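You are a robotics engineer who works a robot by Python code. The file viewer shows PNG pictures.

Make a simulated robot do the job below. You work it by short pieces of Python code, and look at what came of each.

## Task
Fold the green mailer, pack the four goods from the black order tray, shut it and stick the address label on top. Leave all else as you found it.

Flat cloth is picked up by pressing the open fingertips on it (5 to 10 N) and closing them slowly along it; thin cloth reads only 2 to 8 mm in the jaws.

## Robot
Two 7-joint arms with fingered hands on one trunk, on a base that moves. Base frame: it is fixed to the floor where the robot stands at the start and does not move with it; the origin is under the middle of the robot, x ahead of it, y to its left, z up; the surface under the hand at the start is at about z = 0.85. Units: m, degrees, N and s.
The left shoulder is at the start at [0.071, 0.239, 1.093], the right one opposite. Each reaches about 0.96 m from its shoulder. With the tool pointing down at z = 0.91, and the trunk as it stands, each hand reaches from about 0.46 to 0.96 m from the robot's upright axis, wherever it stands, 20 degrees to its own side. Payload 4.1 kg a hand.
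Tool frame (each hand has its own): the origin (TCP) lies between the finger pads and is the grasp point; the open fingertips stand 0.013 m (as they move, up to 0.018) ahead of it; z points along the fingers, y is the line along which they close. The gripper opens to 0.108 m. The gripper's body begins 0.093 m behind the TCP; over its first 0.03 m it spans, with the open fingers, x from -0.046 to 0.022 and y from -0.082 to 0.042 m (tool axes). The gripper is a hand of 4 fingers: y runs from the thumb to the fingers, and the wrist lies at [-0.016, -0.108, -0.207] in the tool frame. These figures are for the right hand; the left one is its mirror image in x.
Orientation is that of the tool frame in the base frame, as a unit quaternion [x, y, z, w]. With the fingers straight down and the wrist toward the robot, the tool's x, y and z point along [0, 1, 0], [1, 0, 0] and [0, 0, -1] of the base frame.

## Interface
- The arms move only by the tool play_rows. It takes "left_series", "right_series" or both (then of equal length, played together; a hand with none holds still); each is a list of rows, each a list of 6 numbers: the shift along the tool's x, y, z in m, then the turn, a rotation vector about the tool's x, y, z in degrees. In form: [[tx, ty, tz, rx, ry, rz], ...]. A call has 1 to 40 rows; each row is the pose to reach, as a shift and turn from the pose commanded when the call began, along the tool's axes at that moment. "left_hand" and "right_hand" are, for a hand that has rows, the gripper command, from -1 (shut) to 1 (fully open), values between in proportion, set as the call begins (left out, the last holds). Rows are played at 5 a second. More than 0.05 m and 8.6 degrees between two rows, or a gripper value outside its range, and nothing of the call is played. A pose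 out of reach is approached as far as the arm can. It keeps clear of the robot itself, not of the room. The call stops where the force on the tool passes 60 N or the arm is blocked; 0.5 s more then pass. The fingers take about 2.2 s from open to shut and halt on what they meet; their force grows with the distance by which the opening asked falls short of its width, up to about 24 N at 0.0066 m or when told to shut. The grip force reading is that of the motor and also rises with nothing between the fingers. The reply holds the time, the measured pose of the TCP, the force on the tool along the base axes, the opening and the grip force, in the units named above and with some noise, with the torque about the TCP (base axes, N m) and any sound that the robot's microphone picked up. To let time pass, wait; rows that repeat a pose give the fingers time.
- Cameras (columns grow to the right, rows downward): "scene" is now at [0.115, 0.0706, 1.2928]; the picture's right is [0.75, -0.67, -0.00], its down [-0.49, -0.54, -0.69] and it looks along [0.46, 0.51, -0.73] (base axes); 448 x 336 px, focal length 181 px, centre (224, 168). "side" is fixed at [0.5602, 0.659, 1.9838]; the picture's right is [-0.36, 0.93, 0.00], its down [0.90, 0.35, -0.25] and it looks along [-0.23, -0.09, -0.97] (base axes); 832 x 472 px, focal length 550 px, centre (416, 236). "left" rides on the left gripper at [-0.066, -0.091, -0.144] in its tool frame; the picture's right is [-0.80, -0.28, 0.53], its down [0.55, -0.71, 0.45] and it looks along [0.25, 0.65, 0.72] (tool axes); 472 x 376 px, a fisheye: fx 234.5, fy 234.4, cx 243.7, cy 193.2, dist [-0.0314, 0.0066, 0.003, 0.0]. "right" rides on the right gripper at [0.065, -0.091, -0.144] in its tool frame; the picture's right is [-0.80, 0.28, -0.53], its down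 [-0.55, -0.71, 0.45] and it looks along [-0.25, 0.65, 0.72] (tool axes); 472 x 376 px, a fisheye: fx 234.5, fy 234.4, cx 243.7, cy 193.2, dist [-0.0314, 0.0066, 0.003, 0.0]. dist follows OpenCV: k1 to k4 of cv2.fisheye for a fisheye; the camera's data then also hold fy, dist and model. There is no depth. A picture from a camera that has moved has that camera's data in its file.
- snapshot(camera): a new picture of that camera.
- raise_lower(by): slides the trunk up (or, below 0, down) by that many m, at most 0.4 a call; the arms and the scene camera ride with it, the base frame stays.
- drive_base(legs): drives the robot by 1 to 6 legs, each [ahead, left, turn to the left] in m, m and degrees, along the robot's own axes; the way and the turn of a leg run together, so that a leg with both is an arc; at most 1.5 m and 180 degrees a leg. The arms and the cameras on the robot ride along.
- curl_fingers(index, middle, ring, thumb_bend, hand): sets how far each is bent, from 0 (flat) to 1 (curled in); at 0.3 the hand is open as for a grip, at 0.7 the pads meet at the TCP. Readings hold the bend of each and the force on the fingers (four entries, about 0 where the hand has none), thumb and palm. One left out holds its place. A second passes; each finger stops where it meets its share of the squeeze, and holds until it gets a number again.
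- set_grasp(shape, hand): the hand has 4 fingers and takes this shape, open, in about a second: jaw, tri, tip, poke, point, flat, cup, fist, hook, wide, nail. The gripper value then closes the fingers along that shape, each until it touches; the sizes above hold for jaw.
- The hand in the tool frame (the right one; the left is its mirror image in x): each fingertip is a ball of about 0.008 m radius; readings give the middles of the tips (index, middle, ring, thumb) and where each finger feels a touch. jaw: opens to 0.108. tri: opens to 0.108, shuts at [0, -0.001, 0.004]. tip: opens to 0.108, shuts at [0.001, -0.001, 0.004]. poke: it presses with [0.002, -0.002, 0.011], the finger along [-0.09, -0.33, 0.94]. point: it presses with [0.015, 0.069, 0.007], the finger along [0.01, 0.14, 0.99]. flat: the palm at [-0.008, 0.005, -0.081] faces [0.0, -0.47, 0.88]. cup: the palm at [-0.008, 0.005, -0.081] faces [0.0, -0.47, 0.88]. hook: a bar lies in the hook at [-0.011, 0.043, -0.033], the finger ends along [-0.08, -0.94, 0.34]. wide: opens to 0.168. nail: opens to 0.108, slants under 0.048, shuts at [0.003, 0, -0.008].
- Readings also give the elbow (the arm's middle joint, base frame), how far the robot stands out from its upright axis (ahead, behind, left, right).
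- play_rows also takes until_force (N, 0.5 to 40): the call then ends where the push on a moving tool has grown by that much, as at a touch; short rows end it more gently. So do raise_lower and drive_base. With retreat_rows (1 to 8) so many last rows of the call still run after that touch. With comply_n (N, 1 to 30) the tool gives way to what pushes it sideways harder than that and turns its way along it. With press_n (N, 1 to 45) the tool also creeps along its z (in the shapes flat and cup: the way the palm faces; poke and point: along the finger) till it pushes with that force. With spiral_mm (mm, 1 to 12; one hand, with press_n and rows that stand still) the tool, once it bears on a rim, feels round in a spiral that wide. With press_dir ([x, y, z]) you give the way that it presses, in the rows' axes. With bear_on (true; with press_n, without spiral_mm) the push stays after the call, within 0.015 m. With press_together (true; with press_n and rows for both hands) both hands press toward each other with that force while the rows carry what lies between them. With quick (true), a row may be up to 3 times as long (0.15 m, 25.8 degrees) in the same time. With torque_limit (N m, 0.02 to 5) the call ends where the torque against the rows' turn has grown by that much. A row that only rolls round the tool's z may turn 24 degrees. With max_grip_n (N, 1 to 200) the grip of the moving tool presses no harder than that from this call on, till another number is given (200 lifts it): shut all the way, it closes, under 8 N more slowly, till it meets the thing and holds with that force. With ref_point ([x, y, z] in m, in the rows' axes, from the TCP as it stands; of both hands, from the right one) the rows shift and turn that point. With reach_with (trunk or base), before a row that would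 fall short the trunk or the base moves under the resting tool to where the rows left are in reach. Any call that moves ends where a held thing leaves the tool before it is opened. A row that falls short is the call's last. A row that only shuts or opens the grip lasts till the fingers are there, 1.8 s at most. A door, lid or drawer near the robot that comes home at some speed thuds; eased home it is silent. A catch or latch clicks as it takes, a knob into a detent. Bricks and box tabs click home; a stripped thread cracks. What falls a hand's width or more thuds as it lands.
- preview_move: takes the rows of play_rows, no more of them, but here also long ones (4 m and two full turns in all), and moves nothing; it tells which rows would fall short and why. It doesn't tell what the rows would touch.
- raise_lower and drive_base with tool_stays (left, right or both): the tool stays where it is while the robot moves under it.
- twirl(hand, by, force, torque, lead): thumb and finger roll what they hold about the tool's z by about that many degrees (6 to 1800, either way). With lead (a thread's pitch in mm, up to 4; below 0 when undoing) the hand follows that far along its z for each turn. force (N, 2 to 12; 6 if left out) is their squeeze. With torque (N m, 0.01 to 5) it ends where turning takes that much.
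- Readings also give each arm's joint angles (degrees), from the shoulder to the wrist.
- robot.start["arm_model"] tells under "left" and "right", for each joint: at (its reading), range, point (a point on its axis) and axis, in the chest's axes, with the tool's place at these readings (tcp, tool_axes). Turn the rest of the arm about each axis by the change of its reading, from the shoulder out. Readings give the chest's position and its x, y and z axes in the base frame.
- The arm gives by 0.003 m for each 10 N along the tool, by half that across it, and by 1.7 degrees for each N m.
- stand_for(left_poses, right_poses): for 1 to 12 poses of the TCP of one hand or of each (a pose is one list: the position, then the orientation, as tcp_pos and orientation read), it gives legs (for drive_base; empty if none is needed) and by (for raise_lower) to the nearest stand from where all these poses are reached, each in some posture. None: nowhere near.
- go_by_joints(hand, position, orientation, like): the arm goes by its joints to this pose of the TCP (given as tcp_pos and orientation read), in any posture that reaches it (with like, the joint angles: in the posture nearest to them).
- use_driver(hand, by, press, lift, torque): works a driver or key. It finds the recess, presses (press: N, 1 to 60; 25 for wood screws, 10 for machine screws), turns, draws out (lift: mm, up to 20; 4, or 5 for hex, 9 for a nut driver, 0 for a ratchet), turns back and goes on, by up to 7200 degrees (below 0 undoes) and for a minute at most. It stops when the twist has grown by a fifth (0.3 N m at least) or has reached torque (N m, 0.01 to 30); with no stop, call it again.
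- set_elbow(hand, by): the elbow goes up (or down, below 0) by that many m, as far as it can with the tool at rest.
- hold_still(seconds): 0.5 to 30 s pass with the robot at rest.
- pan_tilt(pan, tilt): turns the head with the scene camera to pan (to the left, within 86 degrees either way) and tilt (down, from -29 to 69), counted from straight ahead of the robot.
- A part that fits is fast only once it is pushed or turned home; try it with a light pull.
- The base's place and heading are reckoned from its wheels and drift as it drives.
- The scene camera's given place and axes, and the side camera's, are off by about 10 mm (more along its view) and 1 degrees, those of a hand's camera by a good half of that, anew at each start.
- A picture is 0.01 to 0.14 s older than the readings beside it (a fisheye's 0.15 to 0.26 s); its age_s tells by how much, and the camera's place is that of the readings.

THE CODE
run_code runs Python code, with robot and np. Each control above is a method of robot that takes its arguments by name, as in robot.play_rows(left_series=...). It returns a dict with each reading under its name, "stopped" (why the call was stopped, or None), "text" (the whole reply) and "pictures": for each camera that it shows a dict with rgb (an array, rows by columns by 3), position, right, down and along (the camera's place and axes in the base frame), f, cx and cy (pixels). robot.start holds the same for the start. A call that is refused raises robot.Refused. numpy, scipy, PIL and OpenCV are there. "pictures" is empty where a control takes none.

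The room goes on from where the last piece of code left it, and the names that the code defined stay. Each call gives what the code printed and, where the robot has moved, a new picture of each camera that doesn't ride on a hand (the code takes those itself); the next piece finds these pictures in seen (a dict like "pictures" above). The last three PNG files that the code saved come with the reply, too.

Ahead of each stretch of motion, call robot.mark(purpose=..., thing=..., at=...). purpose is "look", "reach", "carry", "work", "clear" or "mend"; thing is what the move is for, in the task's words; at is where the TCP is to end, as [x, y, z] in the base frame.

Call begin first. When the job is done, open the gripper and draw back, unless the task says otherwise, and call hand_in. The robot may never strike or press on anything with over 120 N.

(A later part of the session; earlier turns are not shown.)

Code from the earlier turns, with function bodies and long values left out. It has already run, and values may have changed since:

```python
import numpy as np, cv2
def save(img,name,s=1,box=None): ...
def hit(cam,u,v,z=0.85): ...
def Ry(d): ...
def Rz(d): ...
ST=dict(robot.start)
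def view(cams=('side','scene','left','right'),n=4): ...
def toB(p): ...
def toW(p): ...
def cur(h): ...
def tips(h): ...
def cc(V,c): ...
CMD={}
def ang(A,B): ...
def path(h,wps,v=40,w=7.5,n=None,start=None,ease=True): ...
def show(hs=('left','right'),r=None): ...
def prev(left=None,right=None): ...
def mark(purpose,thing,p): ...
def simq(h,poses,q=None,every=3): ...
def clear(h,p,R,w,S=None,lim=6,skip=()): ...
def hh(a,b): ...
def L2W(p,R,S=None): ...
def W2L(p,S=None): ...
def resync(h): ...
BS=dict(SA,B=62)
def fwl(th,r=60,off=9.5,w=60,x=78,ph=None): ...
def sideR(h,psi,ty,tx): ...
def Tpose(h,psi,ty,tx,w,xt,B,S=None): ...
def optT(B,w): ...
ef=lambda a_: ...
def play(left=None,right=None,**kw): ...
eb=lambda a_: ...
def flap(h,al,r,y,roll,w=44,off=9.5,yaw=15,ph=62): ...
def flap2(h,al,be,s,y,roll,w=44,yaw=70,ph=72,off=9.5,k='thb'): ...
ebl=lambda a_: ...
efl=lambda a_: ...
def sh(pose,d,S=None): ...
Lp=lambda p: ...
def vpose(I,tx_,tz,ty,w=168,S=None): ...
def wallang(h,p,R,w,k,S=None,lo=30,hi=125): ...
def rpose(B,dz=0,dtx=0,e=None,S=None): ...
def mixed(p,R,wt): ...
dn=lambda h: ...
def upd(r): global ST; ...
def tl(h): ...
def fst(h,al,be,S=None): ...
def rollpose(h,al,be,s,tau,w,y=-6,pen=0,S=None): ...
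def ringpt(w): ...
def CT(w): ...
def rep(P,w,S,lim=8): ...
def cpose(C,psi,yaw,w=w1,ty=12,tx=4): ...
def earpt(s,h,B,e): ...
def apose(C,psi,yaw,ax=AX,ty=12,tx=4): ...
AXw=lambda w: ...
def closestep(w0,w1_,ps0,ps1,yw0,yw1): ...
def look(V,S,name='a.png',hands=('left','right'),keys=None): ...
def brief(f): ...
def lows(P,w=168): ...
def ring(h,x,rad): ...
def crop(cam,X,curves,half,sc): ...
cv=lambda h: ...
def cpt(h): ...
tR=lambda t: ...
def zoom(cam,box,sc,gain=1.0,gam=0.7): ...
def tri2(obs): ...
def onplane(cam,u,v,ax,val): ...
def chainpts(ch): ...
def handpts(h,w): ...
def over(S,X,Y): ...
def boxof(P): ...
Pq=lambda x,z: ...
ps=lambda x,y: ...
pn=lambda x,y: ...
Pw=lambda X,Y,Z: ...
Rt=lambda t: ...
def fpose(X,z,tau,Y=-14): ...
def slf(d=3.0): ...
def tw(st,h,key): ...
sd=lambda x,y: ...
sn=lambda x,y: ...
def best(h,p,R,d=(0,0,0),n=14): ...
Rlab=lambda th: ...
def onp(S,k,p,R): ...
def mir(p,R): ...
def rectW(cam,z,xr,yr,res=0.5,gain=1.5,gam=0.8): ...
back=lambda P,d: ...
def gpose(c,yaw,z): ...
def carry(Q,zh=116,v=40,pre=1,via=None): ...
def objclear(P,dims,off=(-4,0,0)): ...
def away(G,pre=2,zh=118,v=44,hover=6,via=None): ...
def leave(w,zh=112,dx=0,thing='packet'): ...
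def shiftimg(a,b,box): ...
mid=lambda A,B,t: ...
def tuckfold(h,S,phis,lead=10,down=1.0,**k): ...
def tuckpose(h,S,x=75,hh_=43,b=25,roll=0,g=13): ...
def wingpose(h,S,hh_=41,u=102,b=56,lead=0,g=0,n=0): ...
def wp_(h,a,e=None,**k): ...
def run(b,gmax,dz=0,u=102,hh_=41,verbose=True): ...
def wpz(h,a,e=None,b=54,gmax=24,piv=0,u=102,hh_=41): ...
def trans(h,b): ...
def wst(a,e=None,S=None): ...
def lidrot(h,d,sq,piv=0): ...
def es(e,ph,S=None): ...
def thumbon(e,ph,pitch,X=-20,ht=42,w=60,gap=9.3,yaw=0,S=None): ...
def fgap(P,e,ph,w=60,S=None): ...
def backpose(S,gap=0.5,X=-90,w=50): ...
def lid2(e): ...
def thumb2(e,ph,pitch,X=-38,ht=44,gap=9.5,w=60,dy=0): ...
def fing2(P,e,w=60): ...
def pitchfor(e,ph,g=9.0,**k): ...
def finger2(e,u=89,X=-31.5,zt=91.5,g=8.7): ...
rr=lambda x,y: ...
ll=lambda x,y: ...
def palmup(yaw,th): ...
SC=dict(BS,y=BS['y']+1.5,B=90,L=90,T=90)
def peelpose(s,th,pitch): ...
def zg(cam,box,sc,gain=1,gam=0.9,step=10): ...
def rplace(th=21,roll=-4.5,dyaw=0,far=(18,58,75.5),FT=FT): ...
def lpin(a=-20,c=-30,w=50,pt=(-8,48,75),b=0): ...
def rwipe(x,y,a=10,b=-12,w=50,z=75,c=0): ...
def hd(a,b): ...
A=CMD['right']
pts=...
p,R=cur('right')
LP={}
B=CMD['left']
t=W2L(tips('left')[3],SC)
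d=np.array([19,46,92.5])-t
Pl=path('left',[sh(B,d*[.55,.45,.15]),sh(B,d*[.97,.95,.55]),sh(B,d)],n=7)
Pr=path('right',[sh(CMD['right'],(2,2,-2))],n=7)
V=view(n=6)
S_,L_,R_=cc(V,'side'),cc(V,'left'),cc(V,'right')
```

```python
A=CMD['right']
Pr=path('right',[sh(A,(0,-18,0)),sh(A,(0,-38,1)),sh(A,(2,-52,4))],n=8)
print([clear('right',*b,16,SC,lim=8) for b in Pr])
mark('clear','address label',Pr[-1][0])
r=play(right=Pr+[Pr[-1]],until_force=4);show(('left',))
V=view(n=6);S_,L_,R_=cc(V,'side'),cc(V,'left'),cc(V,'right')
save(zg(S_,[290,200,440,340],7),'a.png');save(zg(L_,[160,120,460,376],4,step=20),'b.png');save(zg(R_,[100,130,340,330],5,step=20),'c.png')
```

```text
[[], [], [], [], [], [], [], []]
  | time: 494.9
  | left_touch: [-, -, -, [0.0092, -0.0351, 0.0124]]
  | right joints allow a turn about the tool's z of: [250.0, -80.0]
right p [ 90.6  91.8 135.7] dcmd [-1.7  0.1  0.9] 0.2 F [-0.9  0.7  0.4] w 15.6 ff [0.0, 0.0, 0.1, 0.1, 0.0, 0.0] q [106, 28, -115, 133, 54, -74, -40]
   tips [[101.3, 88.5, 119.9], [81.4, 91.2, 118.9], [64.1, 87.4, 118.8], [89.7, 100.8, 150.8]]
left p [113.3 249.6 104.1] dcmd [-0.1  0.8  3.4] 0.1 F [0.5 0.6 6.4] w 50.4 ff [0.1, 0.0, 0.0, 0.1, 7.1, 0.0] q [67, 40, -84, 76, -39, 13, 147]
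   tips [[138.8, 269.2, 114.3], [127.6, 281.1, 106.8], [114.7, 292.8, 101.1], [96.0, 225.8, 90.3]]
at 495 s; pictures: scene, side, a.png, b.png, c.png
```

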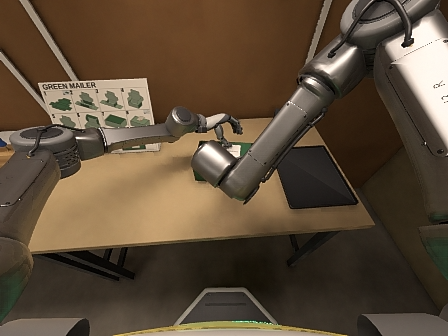

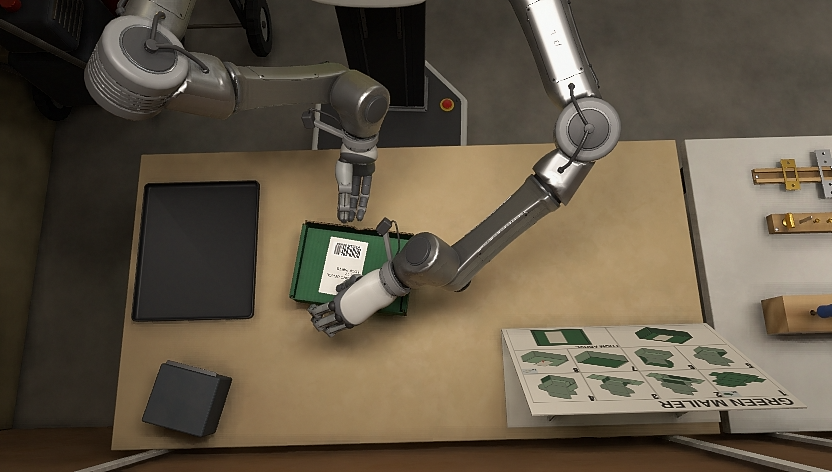

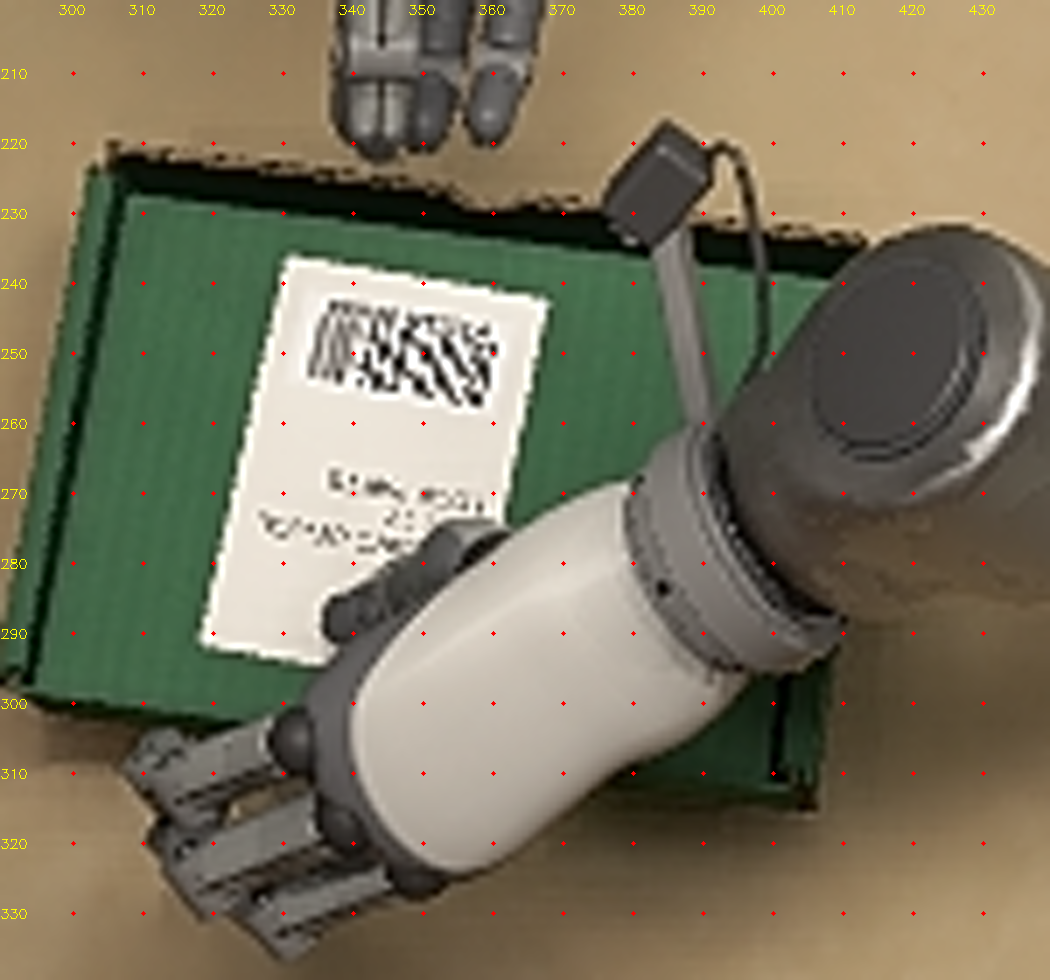

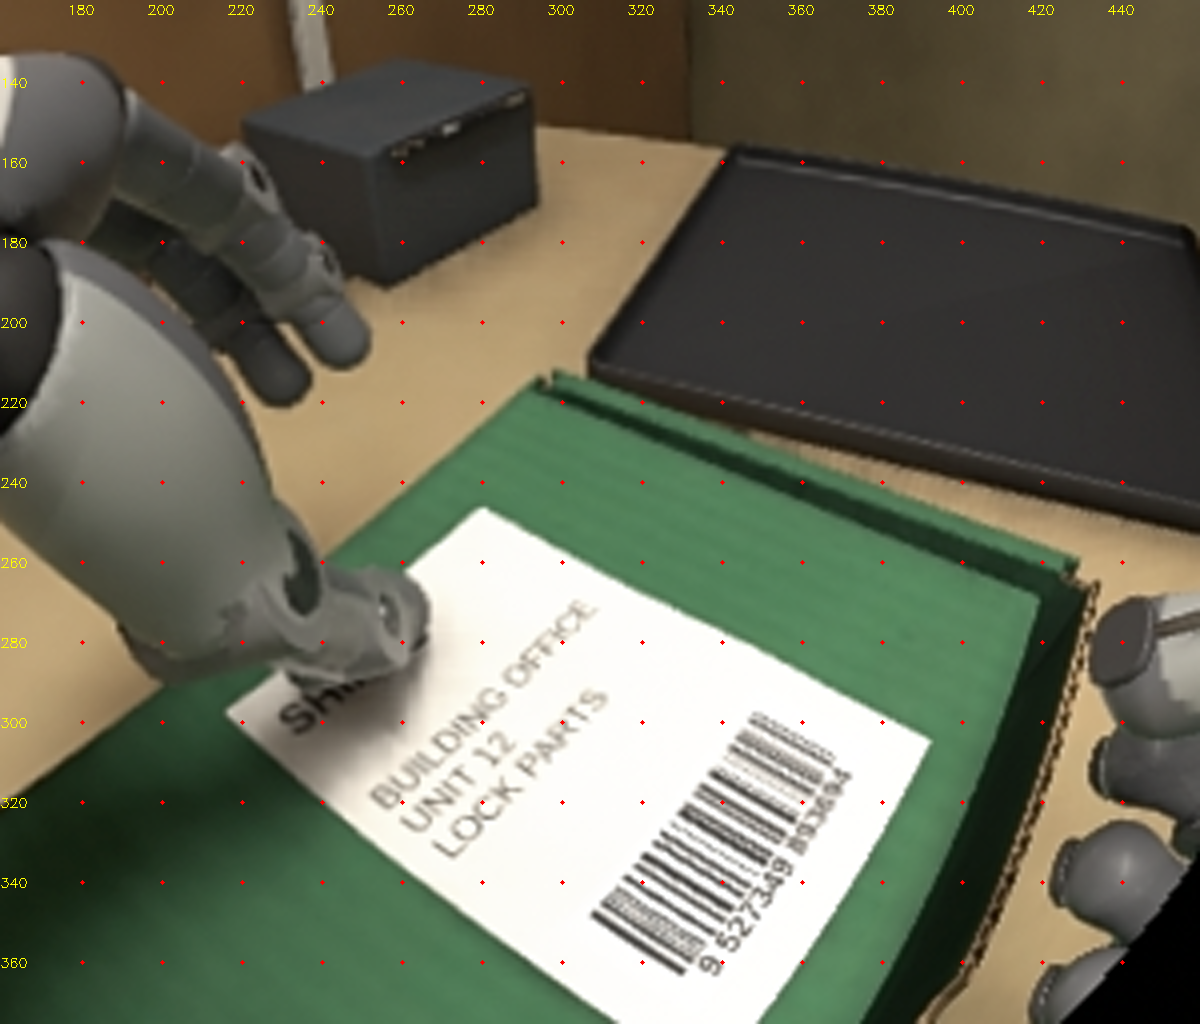

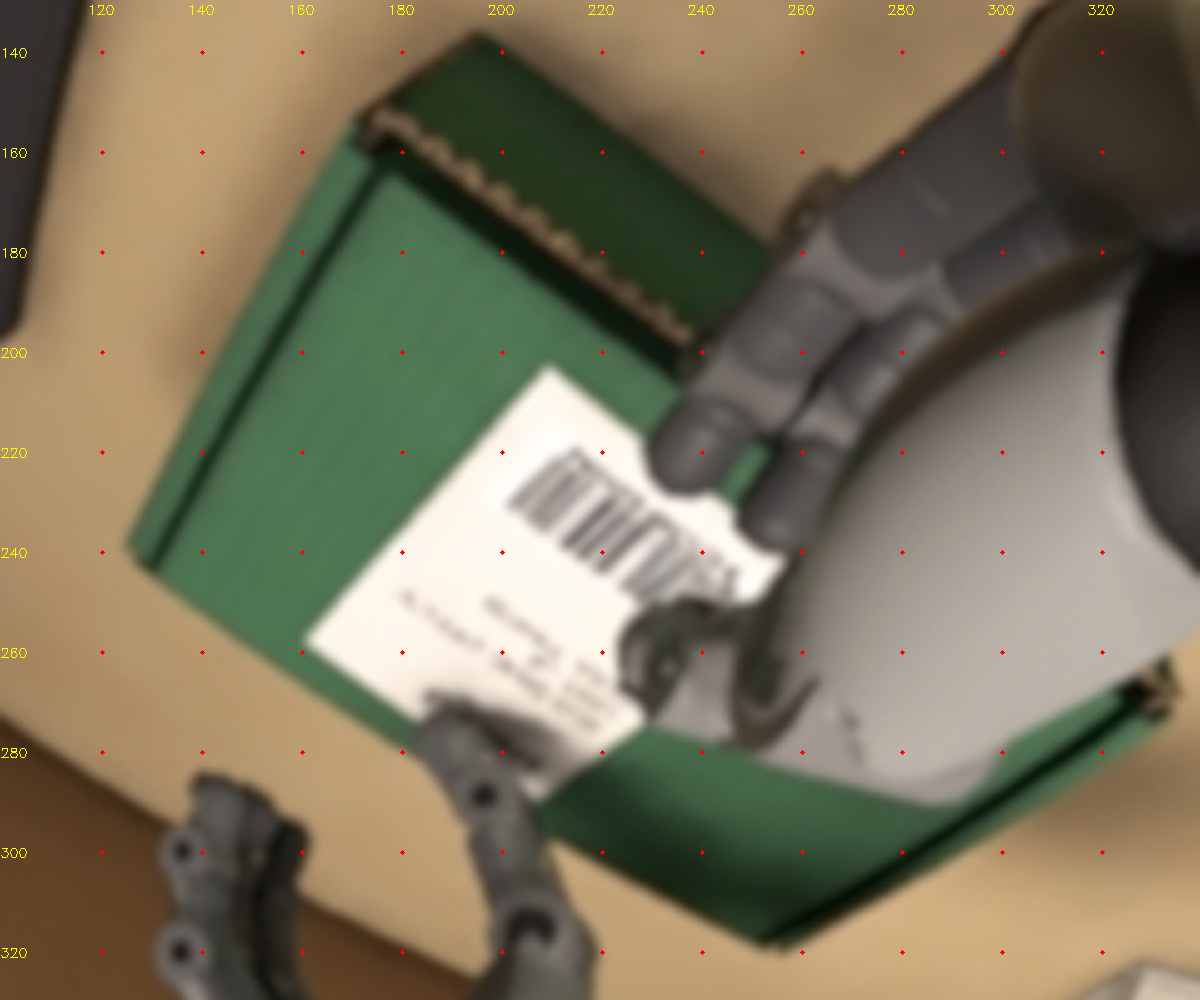

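```python
for k,(u,v) in dict(farR=(318,291.5),nearR=(330.3,235.8),nearL=(368.3,242.2),lidFR=(307.5,227.3),boxBR=(289.3,296.5)).items(): print(k,W2L(toW(hit(S_,u,v,toB([0,0,77])[2])),SC).round(1))
resync('left'); print(CMD['left'][0])
A=CMD['right'];y0=BS['yaw']
def rp(loc,yaw,pitch,roll): return L2W(loc,np.eye(3),SC)[0],palmup(y0+yaw,pitch)@Rz(roll)
RW=lambda x,y,z=77:rwipe(x,y,15,-7,108,z)
H=RW(-2,14,77+12);print(W2L(H[0],SC),ang(H[1],rp((0,0,0),15,97,180)[1]))
Pr=path('right',[rp((36,-106,172),3,32,18),rp((62,-112,195),10,55,75),rp((52,-85,178),15,80,135),rp((20,-55,125),15,94,172),H],v=40,w=8.2)
B=CMD['left'];t=W2L(tips('left')[3],SC);d=np.array([-10,49,0])-[t[0],t[1],0]
Pl=[B]*6+path('left',[sh(B,d*.05+[0,0,6]),sh(B,d*.5+[0,0,10]),sh(B,d*.97+[0,0,6]),sh(B,d)],n=9);Pl+=[Pl[-1]]*(len(Pr)-len(Pl))
for i,(a,b) in enumerate(zip(Pl,Pr)):
    w=min(108,16+10*(i+1));print(i,W2L(b[0],SC).round(),clear('right',*b,w,SC,lim=14),hh((*a,50),(*b,w)))
simq('right',Pr,every=3);prev(left=Pl,right=Pr)
```

```text
farR [62.2 53.3 77. ]
nearR [ 58.9 -60.3  77. ]
nearL [-18.5 -58.3  77. ]
lidFR [107.4 -71.   77. ]
boxBR [115.6  71.   77. ]
[113.69527119 249.49856761 102.5259415 ]
[ 13.12485402 -45.15131597 108.5260839 ] 1.1102582498335586e-14
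0 [ 28. -91. 144.] [] cam20-thb1 74
1 [ 31. -99. 158.] [] cam20-thb2 75
2 [  35. -105.  169.] [] cam20-thbT 76
3 [  38. -107.  175.] [] cam20-thbT 81
4 [  42. -109.  180.] [] cam20-rngT 85
5 [  47. -110.  185.] [] cam20-rngT 82
6 [  52. -111.  189.] [] cam20-rngT 80
7 [  56. -111.  192.] [] cam20-rngT 79
8 [  60. -112.  194.] [] cam20-rngT 77
9 [  62. -112.  195.] [] cam20-rngT 74
10 [  62. -112.  195.] [] cam20-rngT 71
11 [  62. -110.  194.] [] cam20-rngT 68
12 [  61. -108.  193.] [] cam20-rngT 65
13 [  59. -104.  191.] [] cam20-rngT 61
14 [  58. -100.  188.] [] cam20-mid1 56
15 [ 56. -95. 185.] [] cam20-mid1 51
16 [ 54. -90. 182.] [] cam20-mid1 49
17 [ 52. -85. 178.] [] cam20-mid1 51
18 [ 48. -80. 172.] [] cam20-mid0 52
19 [ 42. -75. 163.] [] cam20-idx0 54
20 [ 35. -69. 151.] [] cam20-idx0 52
21 [ 27. -62. 138.] [] thb1-mid1 40
22 [ 20. -55. 125.] [] thb1-mid1 29
23 [ 15. -48. 113.] [] thb1-mid1 20
24 [ 13. -45. 109.] ['L:idxT 10'] thb1-mid1 17
0 [106, 30, -113, 133, 54, -72, -40] elbow [335.  14. 521.] 
3 [103, 45, -105, 139, 55, -60, -34] elbow [429.  -4. 522.] 
6 [96, 55, -99, 141, 56, -51, -23] elbow [498. -29. 501.] 
9 [87, 63, -92, 141, 52, -41, -9] elbow [555. -59. 465.] 
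12 [79, 63, -85, 140, 47, -45, 14] elbow [565. -62. 429.] 
15 [74, 60, -80, 138, 43, -51, 36] elbow [562. -58. 395.] 
18 [70, 55, -76, 135, 41, -61, 57] elbow [543. -46. 366.] 
21 [70, 45, -76, 127, 42, -77, 77] elbow [490. -17. 339.] 
24 [71, 38, -77, 119, 45, -85, 87] elbow [448.  -2. 322.] 
every row is in reach
left fingertips at the last pose, as now bent (base frame): [[0.518, 0.461, 0.963], [0.526, 0.474, 0.955], [0.534, 0.492, 0.95], [0.464, 0.489, 0.937]]
right fingertips at the last pose, as now bent (base frame): [[0.388, 0.458, 0.954], [0.397, 0.442, 0.954], [0.406, 0.426, 0.958], [0.364, 0.435, 0.959]]
at 495 s; pictures: scene, side
```

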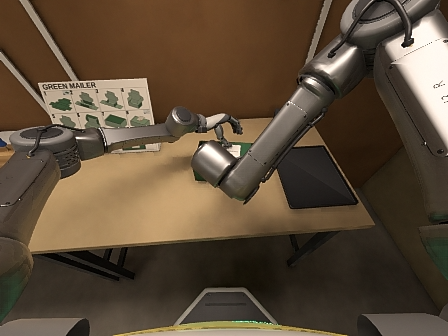

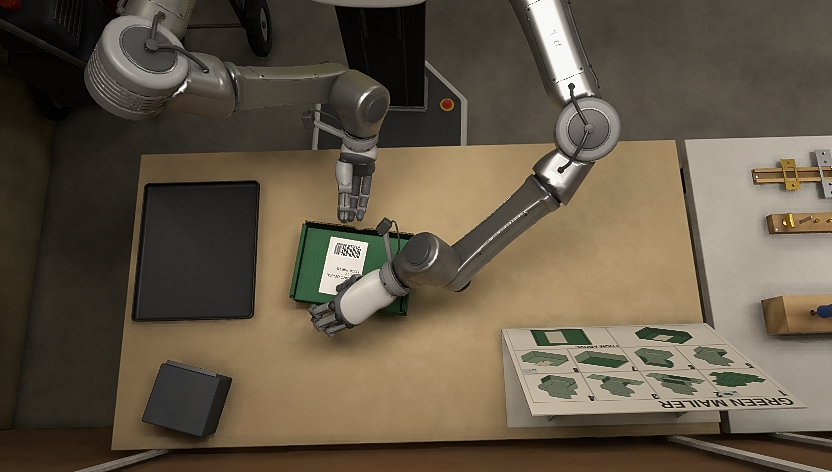

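```python
RW=lambda x,y,z=77:rwipe(x,y,15,-8,108,z)
H=RW(3,13,77+10)
Pr=path('right',[rp((36,-106,170),3,32,18),rp((60,-110,190),10,55,75),rp((52,-85,174),15,80,135),rp((24,-55,124),15,95,172),H],v=40,w=8.3)
d=np.array([-7,49,-0.8])-[t[0],t[1],0]
Pl=[B]*6+path('left',[sh(B,d*.05+[0,0,6]),sh(B,d*.5+[0,0,10]),sh(B,d*.97+[0,0,6]),sh(B,d)],n=9);Pl+=[Pl[-1]]*(len(Pr)-len(Pl))
print([(i,clear('right',*b,min(108,16+10*(i+1)),SC,lim=8),hh((*a,50),(*b,min(108,16+10*(i+1))))) for i,(a,b) in enumerate(zip(Pl,Pr))][-4:])
mark('reach','address label',H[0])
r=play(left=Pl,right=Pr,rg=108)
print([W2L(x,SC).round(1).tolist() for x in tips('right')],W2L(tips('left')[3],SC))
V=view(n=4);S_,L_,R_=cc(V,'side'),cc(V,'left'),cc(V,'right')
save(zoom(L_,[0,0,472,376],3,1,0.9),'b.png');save(zoom(R_,[0,0,472,376],3,1,0.9),'c.png')
```

```text
[(21, [], 'thb1-mid1 39'), (22, [], 'thb1-mid1 29'), (23, [], 'thb1-mid1 21'), (24, ['L:idxT 8'], 'thb2-mid1 18')]
  | time: 500.4
  | left_touch: [-, -, -, [0.0086, -0.0343, 0.0125]]
  | left joints allow a turn about the tool's z of: [70.0, -80.0]
  | right joints allow a turn about the tool's z of: [90.0, -240.0]
left p [ 86.5 254.1 103.2] dcmd [-0.9  0.2  1.5] 0.4 F [ 0.3 -0.3 10.4] w 49.7 ff [0.1, 0.1, 0.0, 0.1, 10.6, 0.0] q [65, 42, -81, 76, -38, 16, 144]
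   tips [[112.0, 273.7, 113.4], [100.8, 285.5, 105.9], [87.8, 297.3, 100.2], [69.4, 230.8, 89.6]]
right p [ 88.5 134.  105.8] dcmd [ 2.4  0.6 -1.8] 0.4 F [ 0.1 -0.7 -0.3] w 106.7 ff [0.0, 0.1, 0.0, 0.1, 0.0, 0.0] q [70, 40, -76, 120, 46, -85, 87]
   tips [[70.2, 190.2, 93.8], [88.6, 194.4, 93.5], [106.6, 198.7, 95.9], [105.7, 75.0, 112.6]]
[[-3.0, 9.2, 93.8], [15.0, 15.0, 93.5], [32.5, 21.0, 95.9], [42.8, -102.3, 112.6]] [-7.46368109 49.50495461 89.60675516]
at 500 s; pictures: scene, side, b.png, c.png
```

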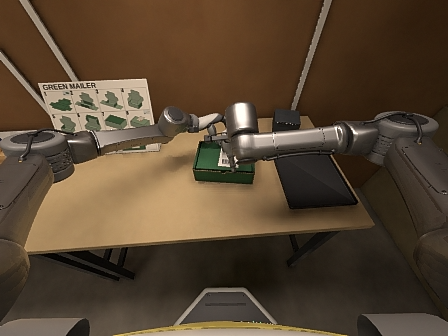

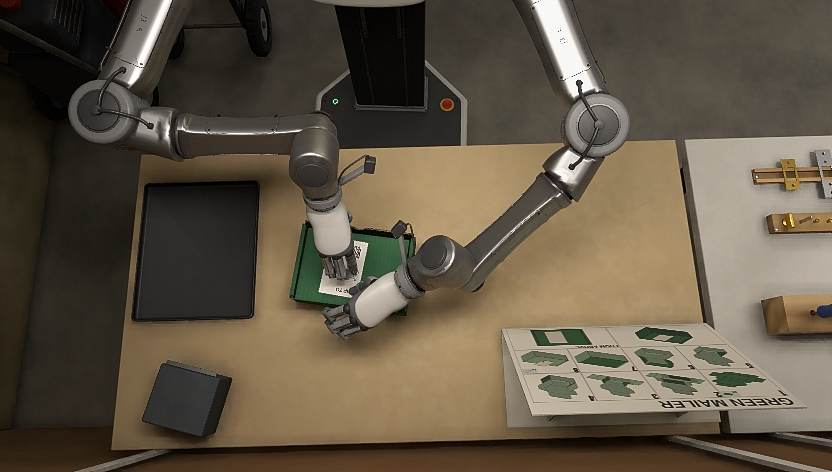

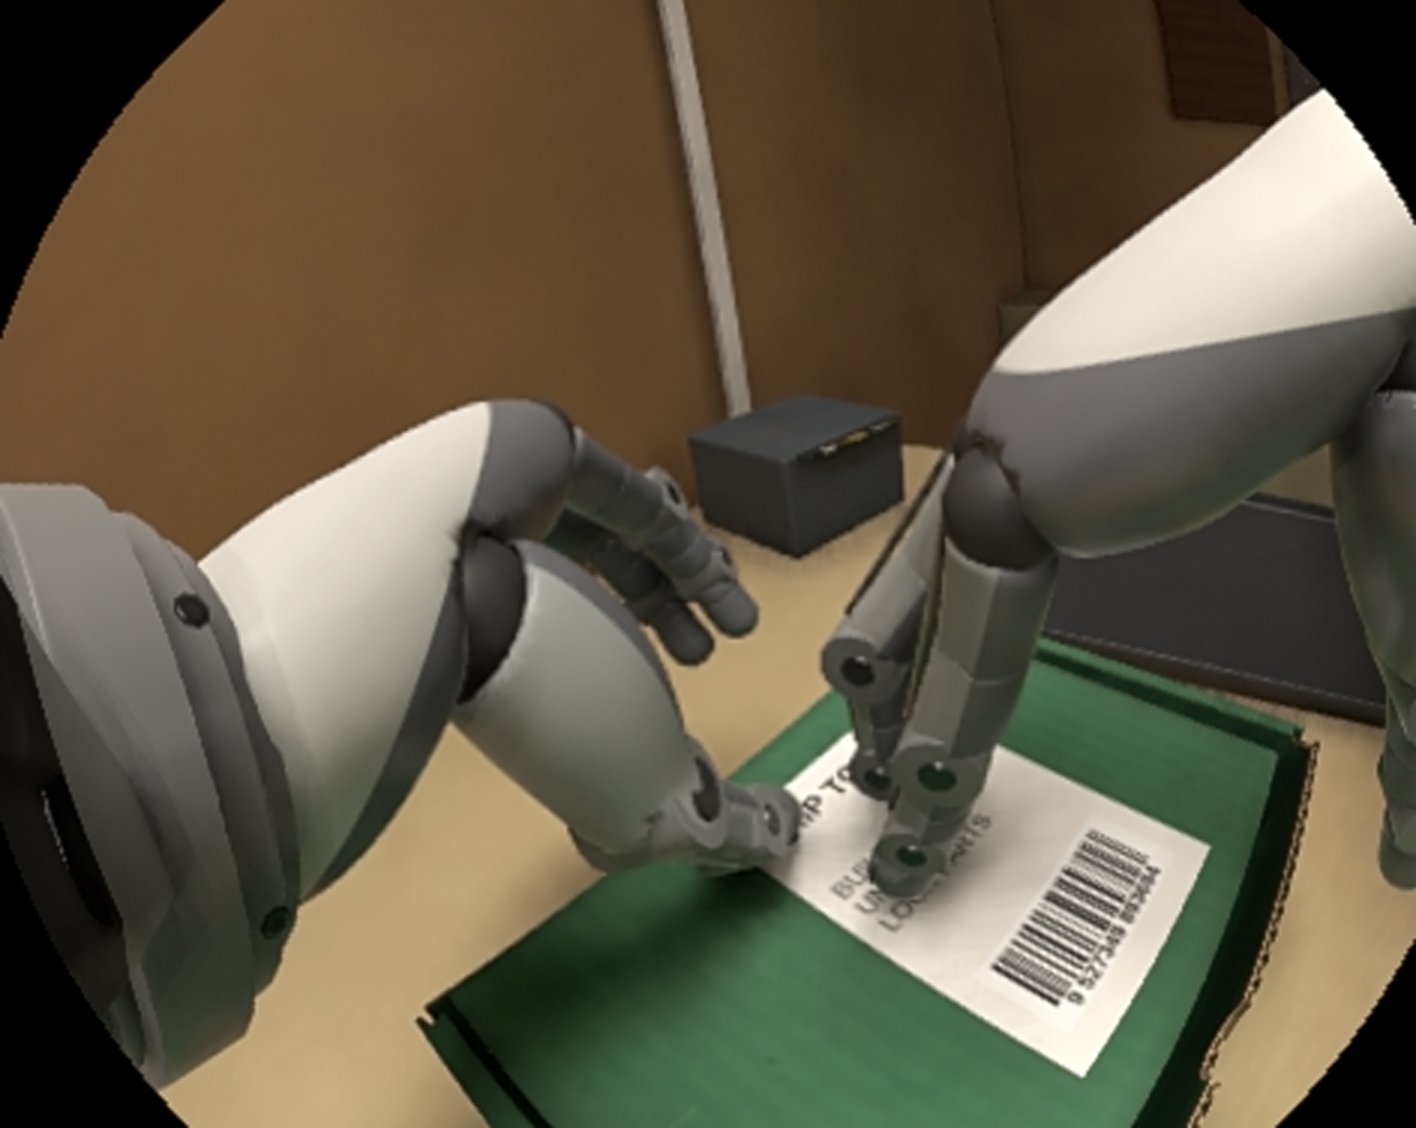

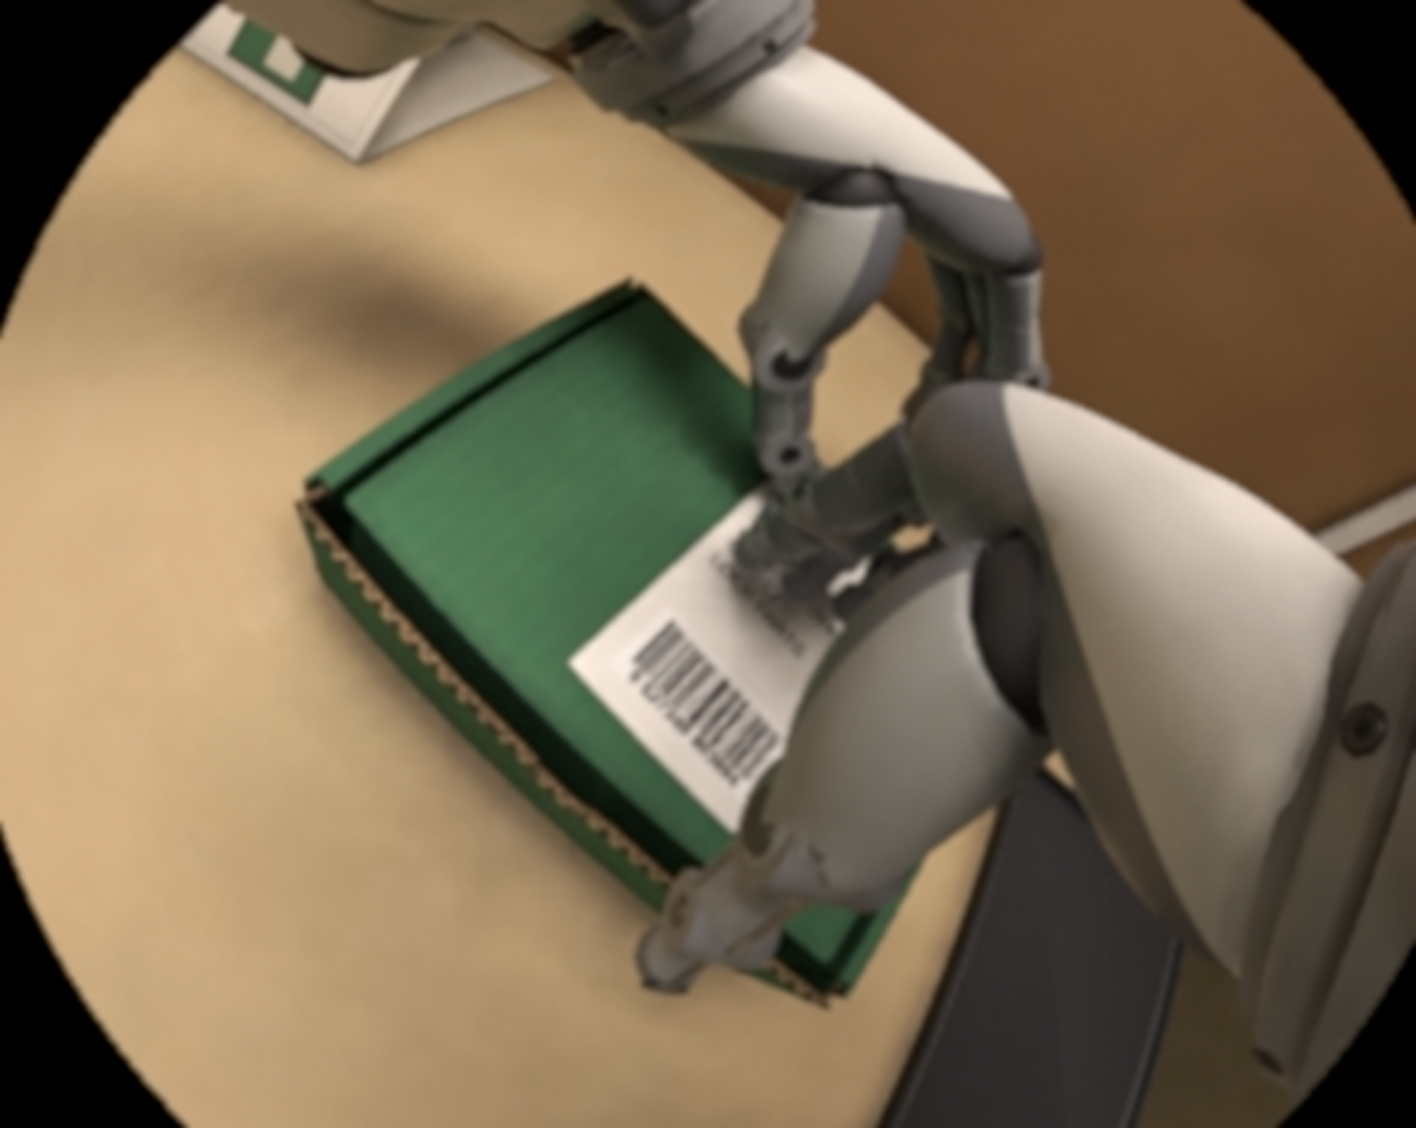

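```python
A=CMD['right'];m=W2L((tips('right')[0]+tips('right')[1])/2,SC);print(m)
U=[(4,-15),(3,-41),(11,-49),(33,-49),(41,-40),(42,5),(43,47)]
print([hh((*CMD['left'],50),(*sh(A,(x-m[0],y-m[1],-8)),108)) for x,y in U])
mark('work','address label',sh(A,(43-m[0],47-m[1],-9))[0])
r=play(right=path('right',[sh(A,(-1,0,-13))],n=3),until_force=3)
A=CMD['right'];m=W2L((tips('right')[0]+tips('right')[1])/2,SC);print(m)
if r['stopped'] or ST['right_finger forces'][0]+ST['right_finger forces'][1]>0.5:
    Pw=[A]*2+path('right',[sh(A,(x-m[0],y-m[1],0)) for x,y in U],v=8)
    print(len(Pw))
    r=play(right=Pw+[Pw[-1]],press_n=7,press_dir=dn('right'));show(('left',))
    print([W2L(x,SC).round(1).tolist() for x in tips('right')],[None if x is None else W2L(x,SC).round(1) for x in tw(ST,'right','touch')])
V=view(n=4);S_,L_,R_=cc(V,'side'),cc(V,'left'),cc(V,'right')
save(zg(S_,[280,200,440,340],7),'a.png');save(zoom(L_,[0,0,472,376],3,1,0.9),'b.png');save(zoom(R_,[0,0,472,376],3,1,0.9),'c.png')
```

```text
[ 6.03779329 12.09544318 93.66979121]
['thb1-mid1 36', 'cam20-palm00 56', 'cam20-palm00 65', 'thb2-mid1 80', 'thbT-mid1 77', 'thbT-idxT 44', 'idxT-mid1 21']
STOPPED: stopped in row 3 (right hand): the force on the tool changed by as much as was asked; the commanded pose now lies on the row's line, as far along as the tool got
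  | time: 501.7
  | left_touch: [-, -, -, [0.0106, -0.0386, 0.0131]]
  | right_touch: [-, [-0.0135, 0.0642, 0.0127], -, -]
  | right joints allow a turn about the tool's z of: [80.0, -240.0]
  | stopped in row 3 (right hand): the force on the tool changed by as much as was asked; the commanded pose now lies on the row's line, as far along as the tool got
right p [ 88.4 132.5  99.8] dcmd [0. 0. 0.] 0.0 F [-0.2 -0.3 -0.2] w 106.7 ff [0.0, 0.3, 0.1, 0.0, 0.0, 0.0] q [69, 39, -77, 120, 45, -85, 87]
   tips [[70.1, 188.8, 87.8], [87.4, 194.6, 88.0], [106.5, 197.3, 89.9], [105.6, 73.6, 106.6]]
[ 5.44404531 11.43567935 87.89085505]
27
  | time: 507.4
  | left_touch: [-, -, -, [0.0086, -0.0346, 0.0126]]
  | right_touch: [-, [-0.0133, 0.0641, 0.0137], -, -]
  | right joints allow a turn about the tool's z of: [100.0, -230.0]
right p [127.2 164.9  98.1] dcmd [-0.  -0.2  2.3] 0.0 F [-0.  -2.3  7.9] w 105.9 ff [0.0, 7.4, 0.0, 0.0, 0.0, 0.0] q [67, 44, -74, 117, 45, -81, 81]
   tips [[108.7, 221.3, 86.9], [126.0, 227.2, 87.1], [145.1, 229.9, 89.0], [144.6, 106.0, 104.0]]
left p [ 87.  252.5 104.9] dcmd [-0.4 -1.4  3.2] 0.5 F [ 0.8 -0.2  1. ] w 49.6 ff [0.1, 0.0, 0.1, 0.0, 0.5, 0.1] q [65, 42, -82, 76, -38, 16, 144]
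   tips [[112.5, 272.1, 115.1], [101.3, 283.9, 107.6], [88.2, 295.7, 101.9], [69.0, 228.7, 90.8]]
[[32.6, 43.6, 86.9], [49.2, 51.1, 87.1], [68.0, 55.5, 89.0], [78.8, -68.0, 104.0]] [None, array([53.2, 52.4, 76.6]), None, None]
at 507 s; pictures: scene, side, a.png, b.png, c.png
```

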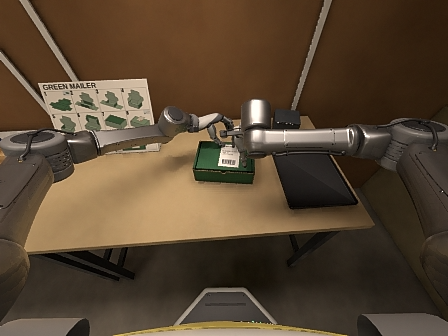

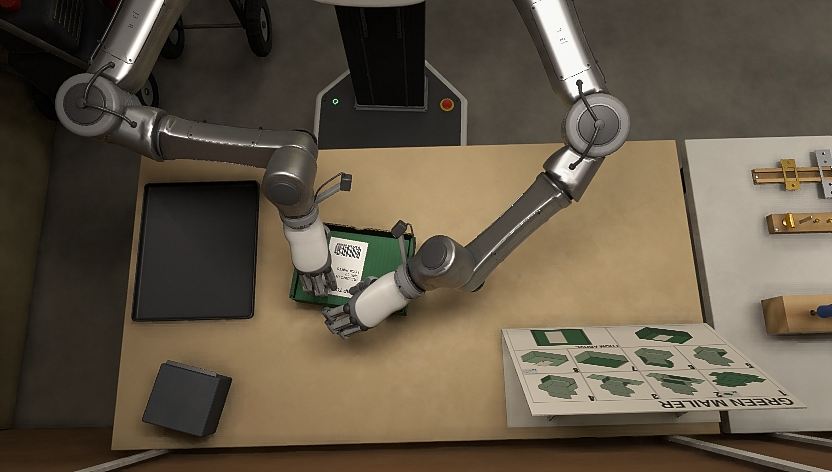

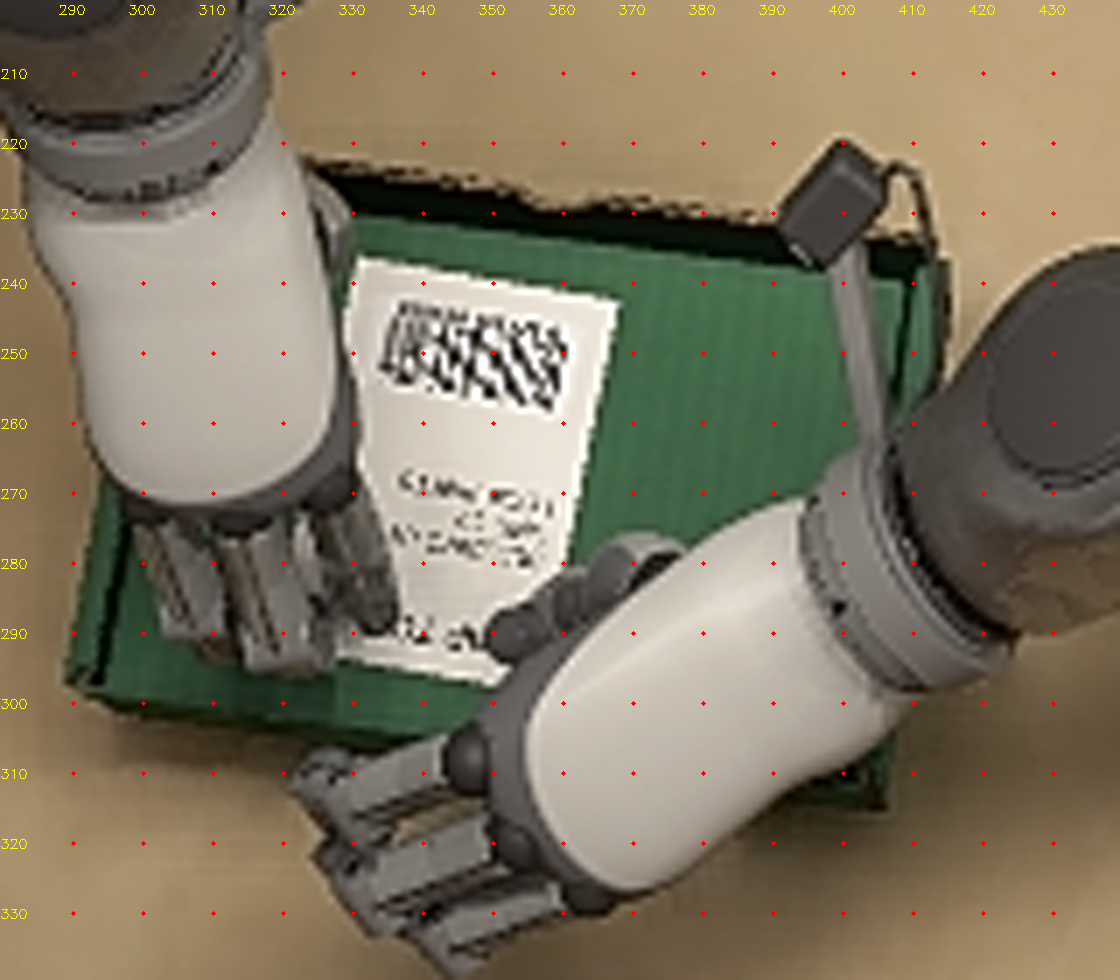

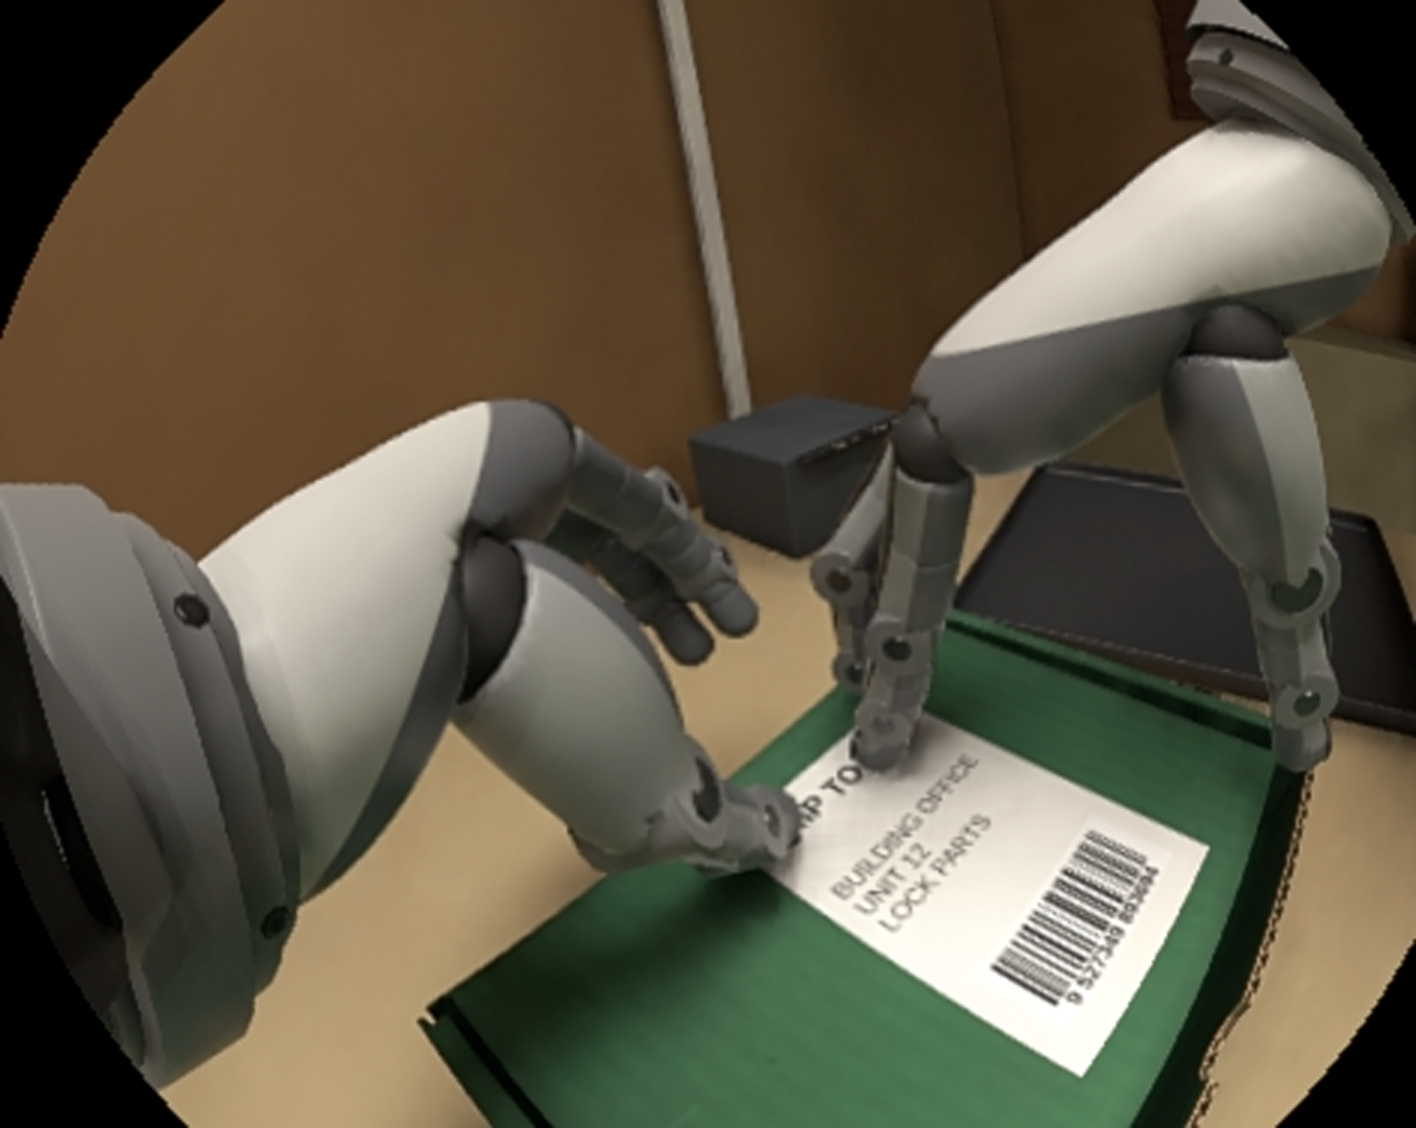

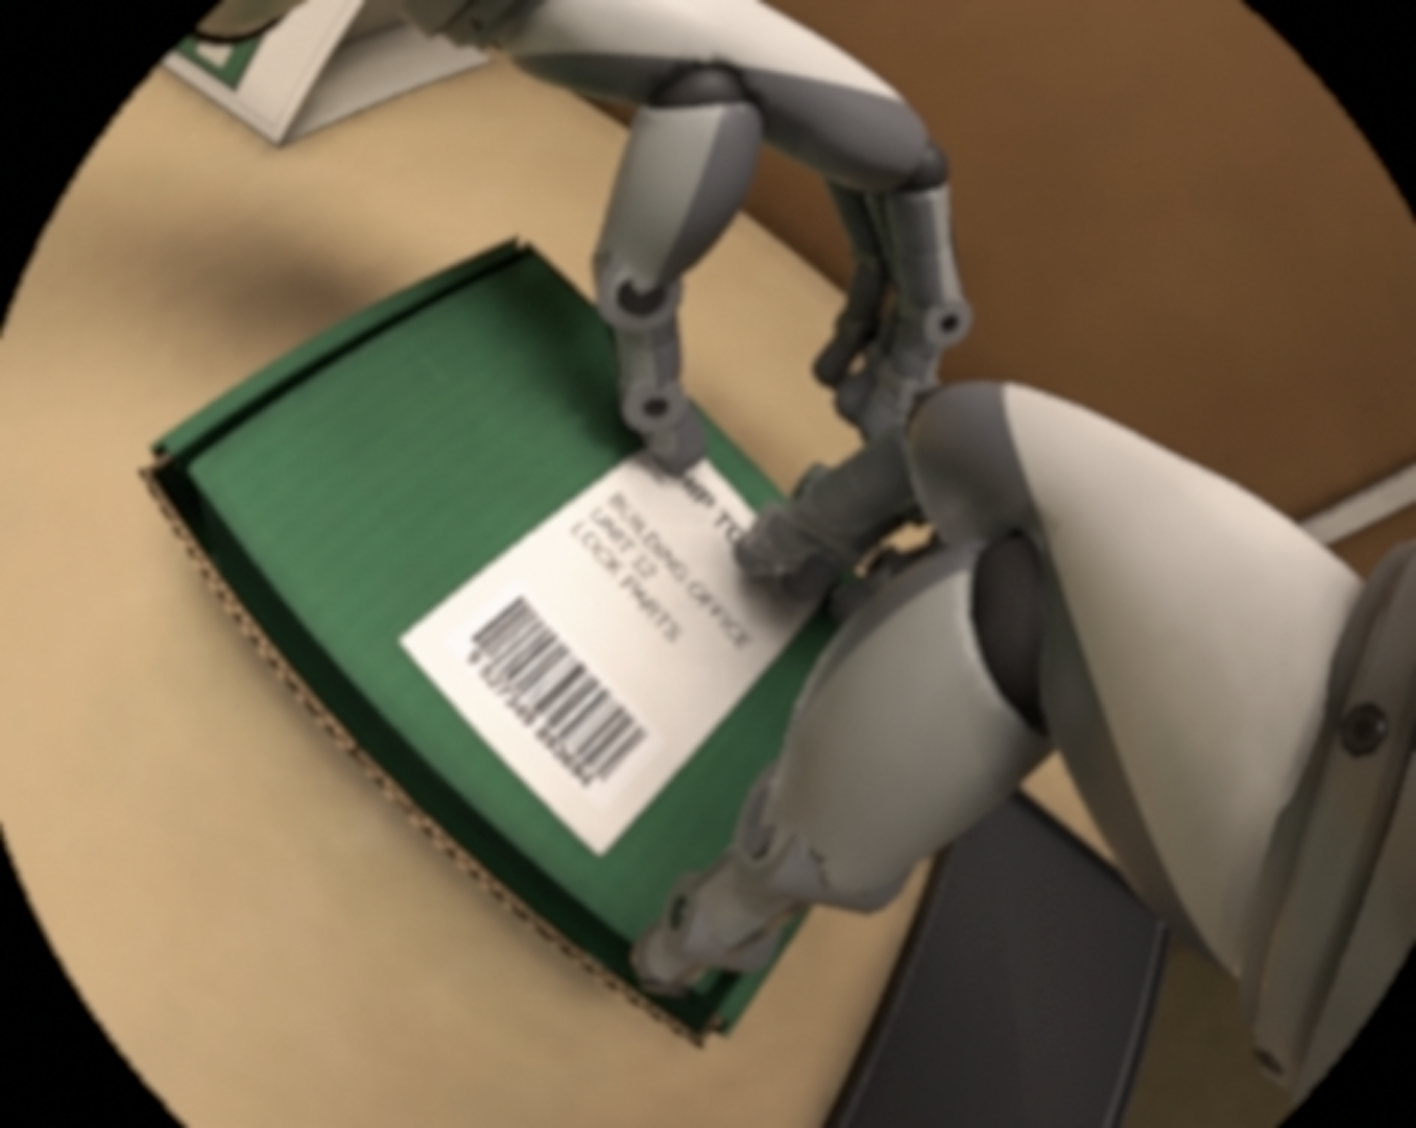

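```python
resync('left');A=CMD['right'];ti=tips('right')[0];tm=(tips('right')[0]+tips('right')[1])/2
Rr=Rz(y0+15)@Ry(-5)@Rz(-y0-15);A2=(tm+Rr@(A[0]-tm),Rr@A[1]);m=W2L(tm+Rr@(ti-tm),SC);print(m,W2L(tm+Rr@(tips('right')[1]-tm),SC))
U=[(26,32),(8,14),(-4,-4),(-7,-25),(-8,-49)]
Pw=path('right',[sh(A2,(x-m[0],y-m[1],0)) for x,y in U],v=9,w=2.5)
print(len(Pw),[hh((*CMD['left'],50),(*b,108)) for b in Pw])
```

```text
[32.63359561 43.63034299 86.11589539] [49.19181929 51.07348439 87.87227651]
14 ['idxT-mid1 22', 'thbT-idx2 20', 'thbT-idx2 18', 'thbT-idx2 17', 'thbT-idx2 18', 'thbT-mid1 19', 'thbT-mid1 20', 'thb2-mid1 24', 'thb1-mid1 30', 'thb1-mid1 37', 'thb1-mid1 44', 'cam20-palm00 50', 'cam20-palm00 52', 'cam20-palm00 53']
at 507 s; pictures: none, as the robot has not moved
```

```python
mark('work','address label',Pw[-1][0])
r=play(left=[CMD['left']]*2,press_n=5,press_dir=dn('left'),bear_on=True,quiet=True)
r=play(right=Pw+[Pw[-1]],press_n=7,press_dir=dn('right'));show(('left',))
print([W2L(x,SC).round(1).tolist() for x in tips('right')],[None if x is None else W2L(x,SC).round(1) for x in tw(ST,'right','touch')])
V=view(n=4);S_,L_,R_=cc(V,'side'),cc(V,'left'),cc(V,'right')
save(zg(S_,[280,200,440,340],7),'a.png');save(zoom(L_,[0,0,472,376],3,1,0.9),'b.png');save(zoom(R_,[0,0,472,376],3,1,0.9),'c.png')
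```

```text
| time: 511.6
  | left_touch: [-, -, -, [0.009, -0.0355, 0.0119]]
  | right_touch: [-, [-0.0046, 0.0649, 0.0128], -, -]
  | right joints allow a turn about the tool's z of: [80.0, -190.0]
right p [77.7 78.8 94.4] dcmd [-0.1  0.4  2.1] 0.0 F [0.1 2.2 6.9] w 105.4 ff [0.1, 5.8, 0.0, 0.0, 0.0, 0.1] q [68, 35, -78, 127, 41, -97, 93]
   tips [[60.3, 135.4, 82.6], [78.0, 140.2, 84.0], [96.4, 143.8, 87.9], [94.3, 19.7, 100.8]]
left p [ 87. 254. 103.] dcmd [-0.3  1.9  1.1] 0.3 F [-0.3  0.2  5.5] w 49.1 ff [0.1, 0.0, 0.1, 0.0, 5.4, 0.0] q [66, 42, -82, 76, -37, 16, 144]
   tips [[112.4, 273.6, 113.2], [101.3, 285.4, 105.6], [88.3, 297.1, 99.9], [68.8, 230.1, 88.5]]
[[-7.8, -46.3, 82.6], [9.4, -39.9, 84.0], [27.3, -34.6, 87.9], [36.6, -158.4, 100.8]] [None, array([  4.8, -38.6,  74.3]), None, None]
at 512 s; pictures: scene, side, a.png, b.png, c.png
```

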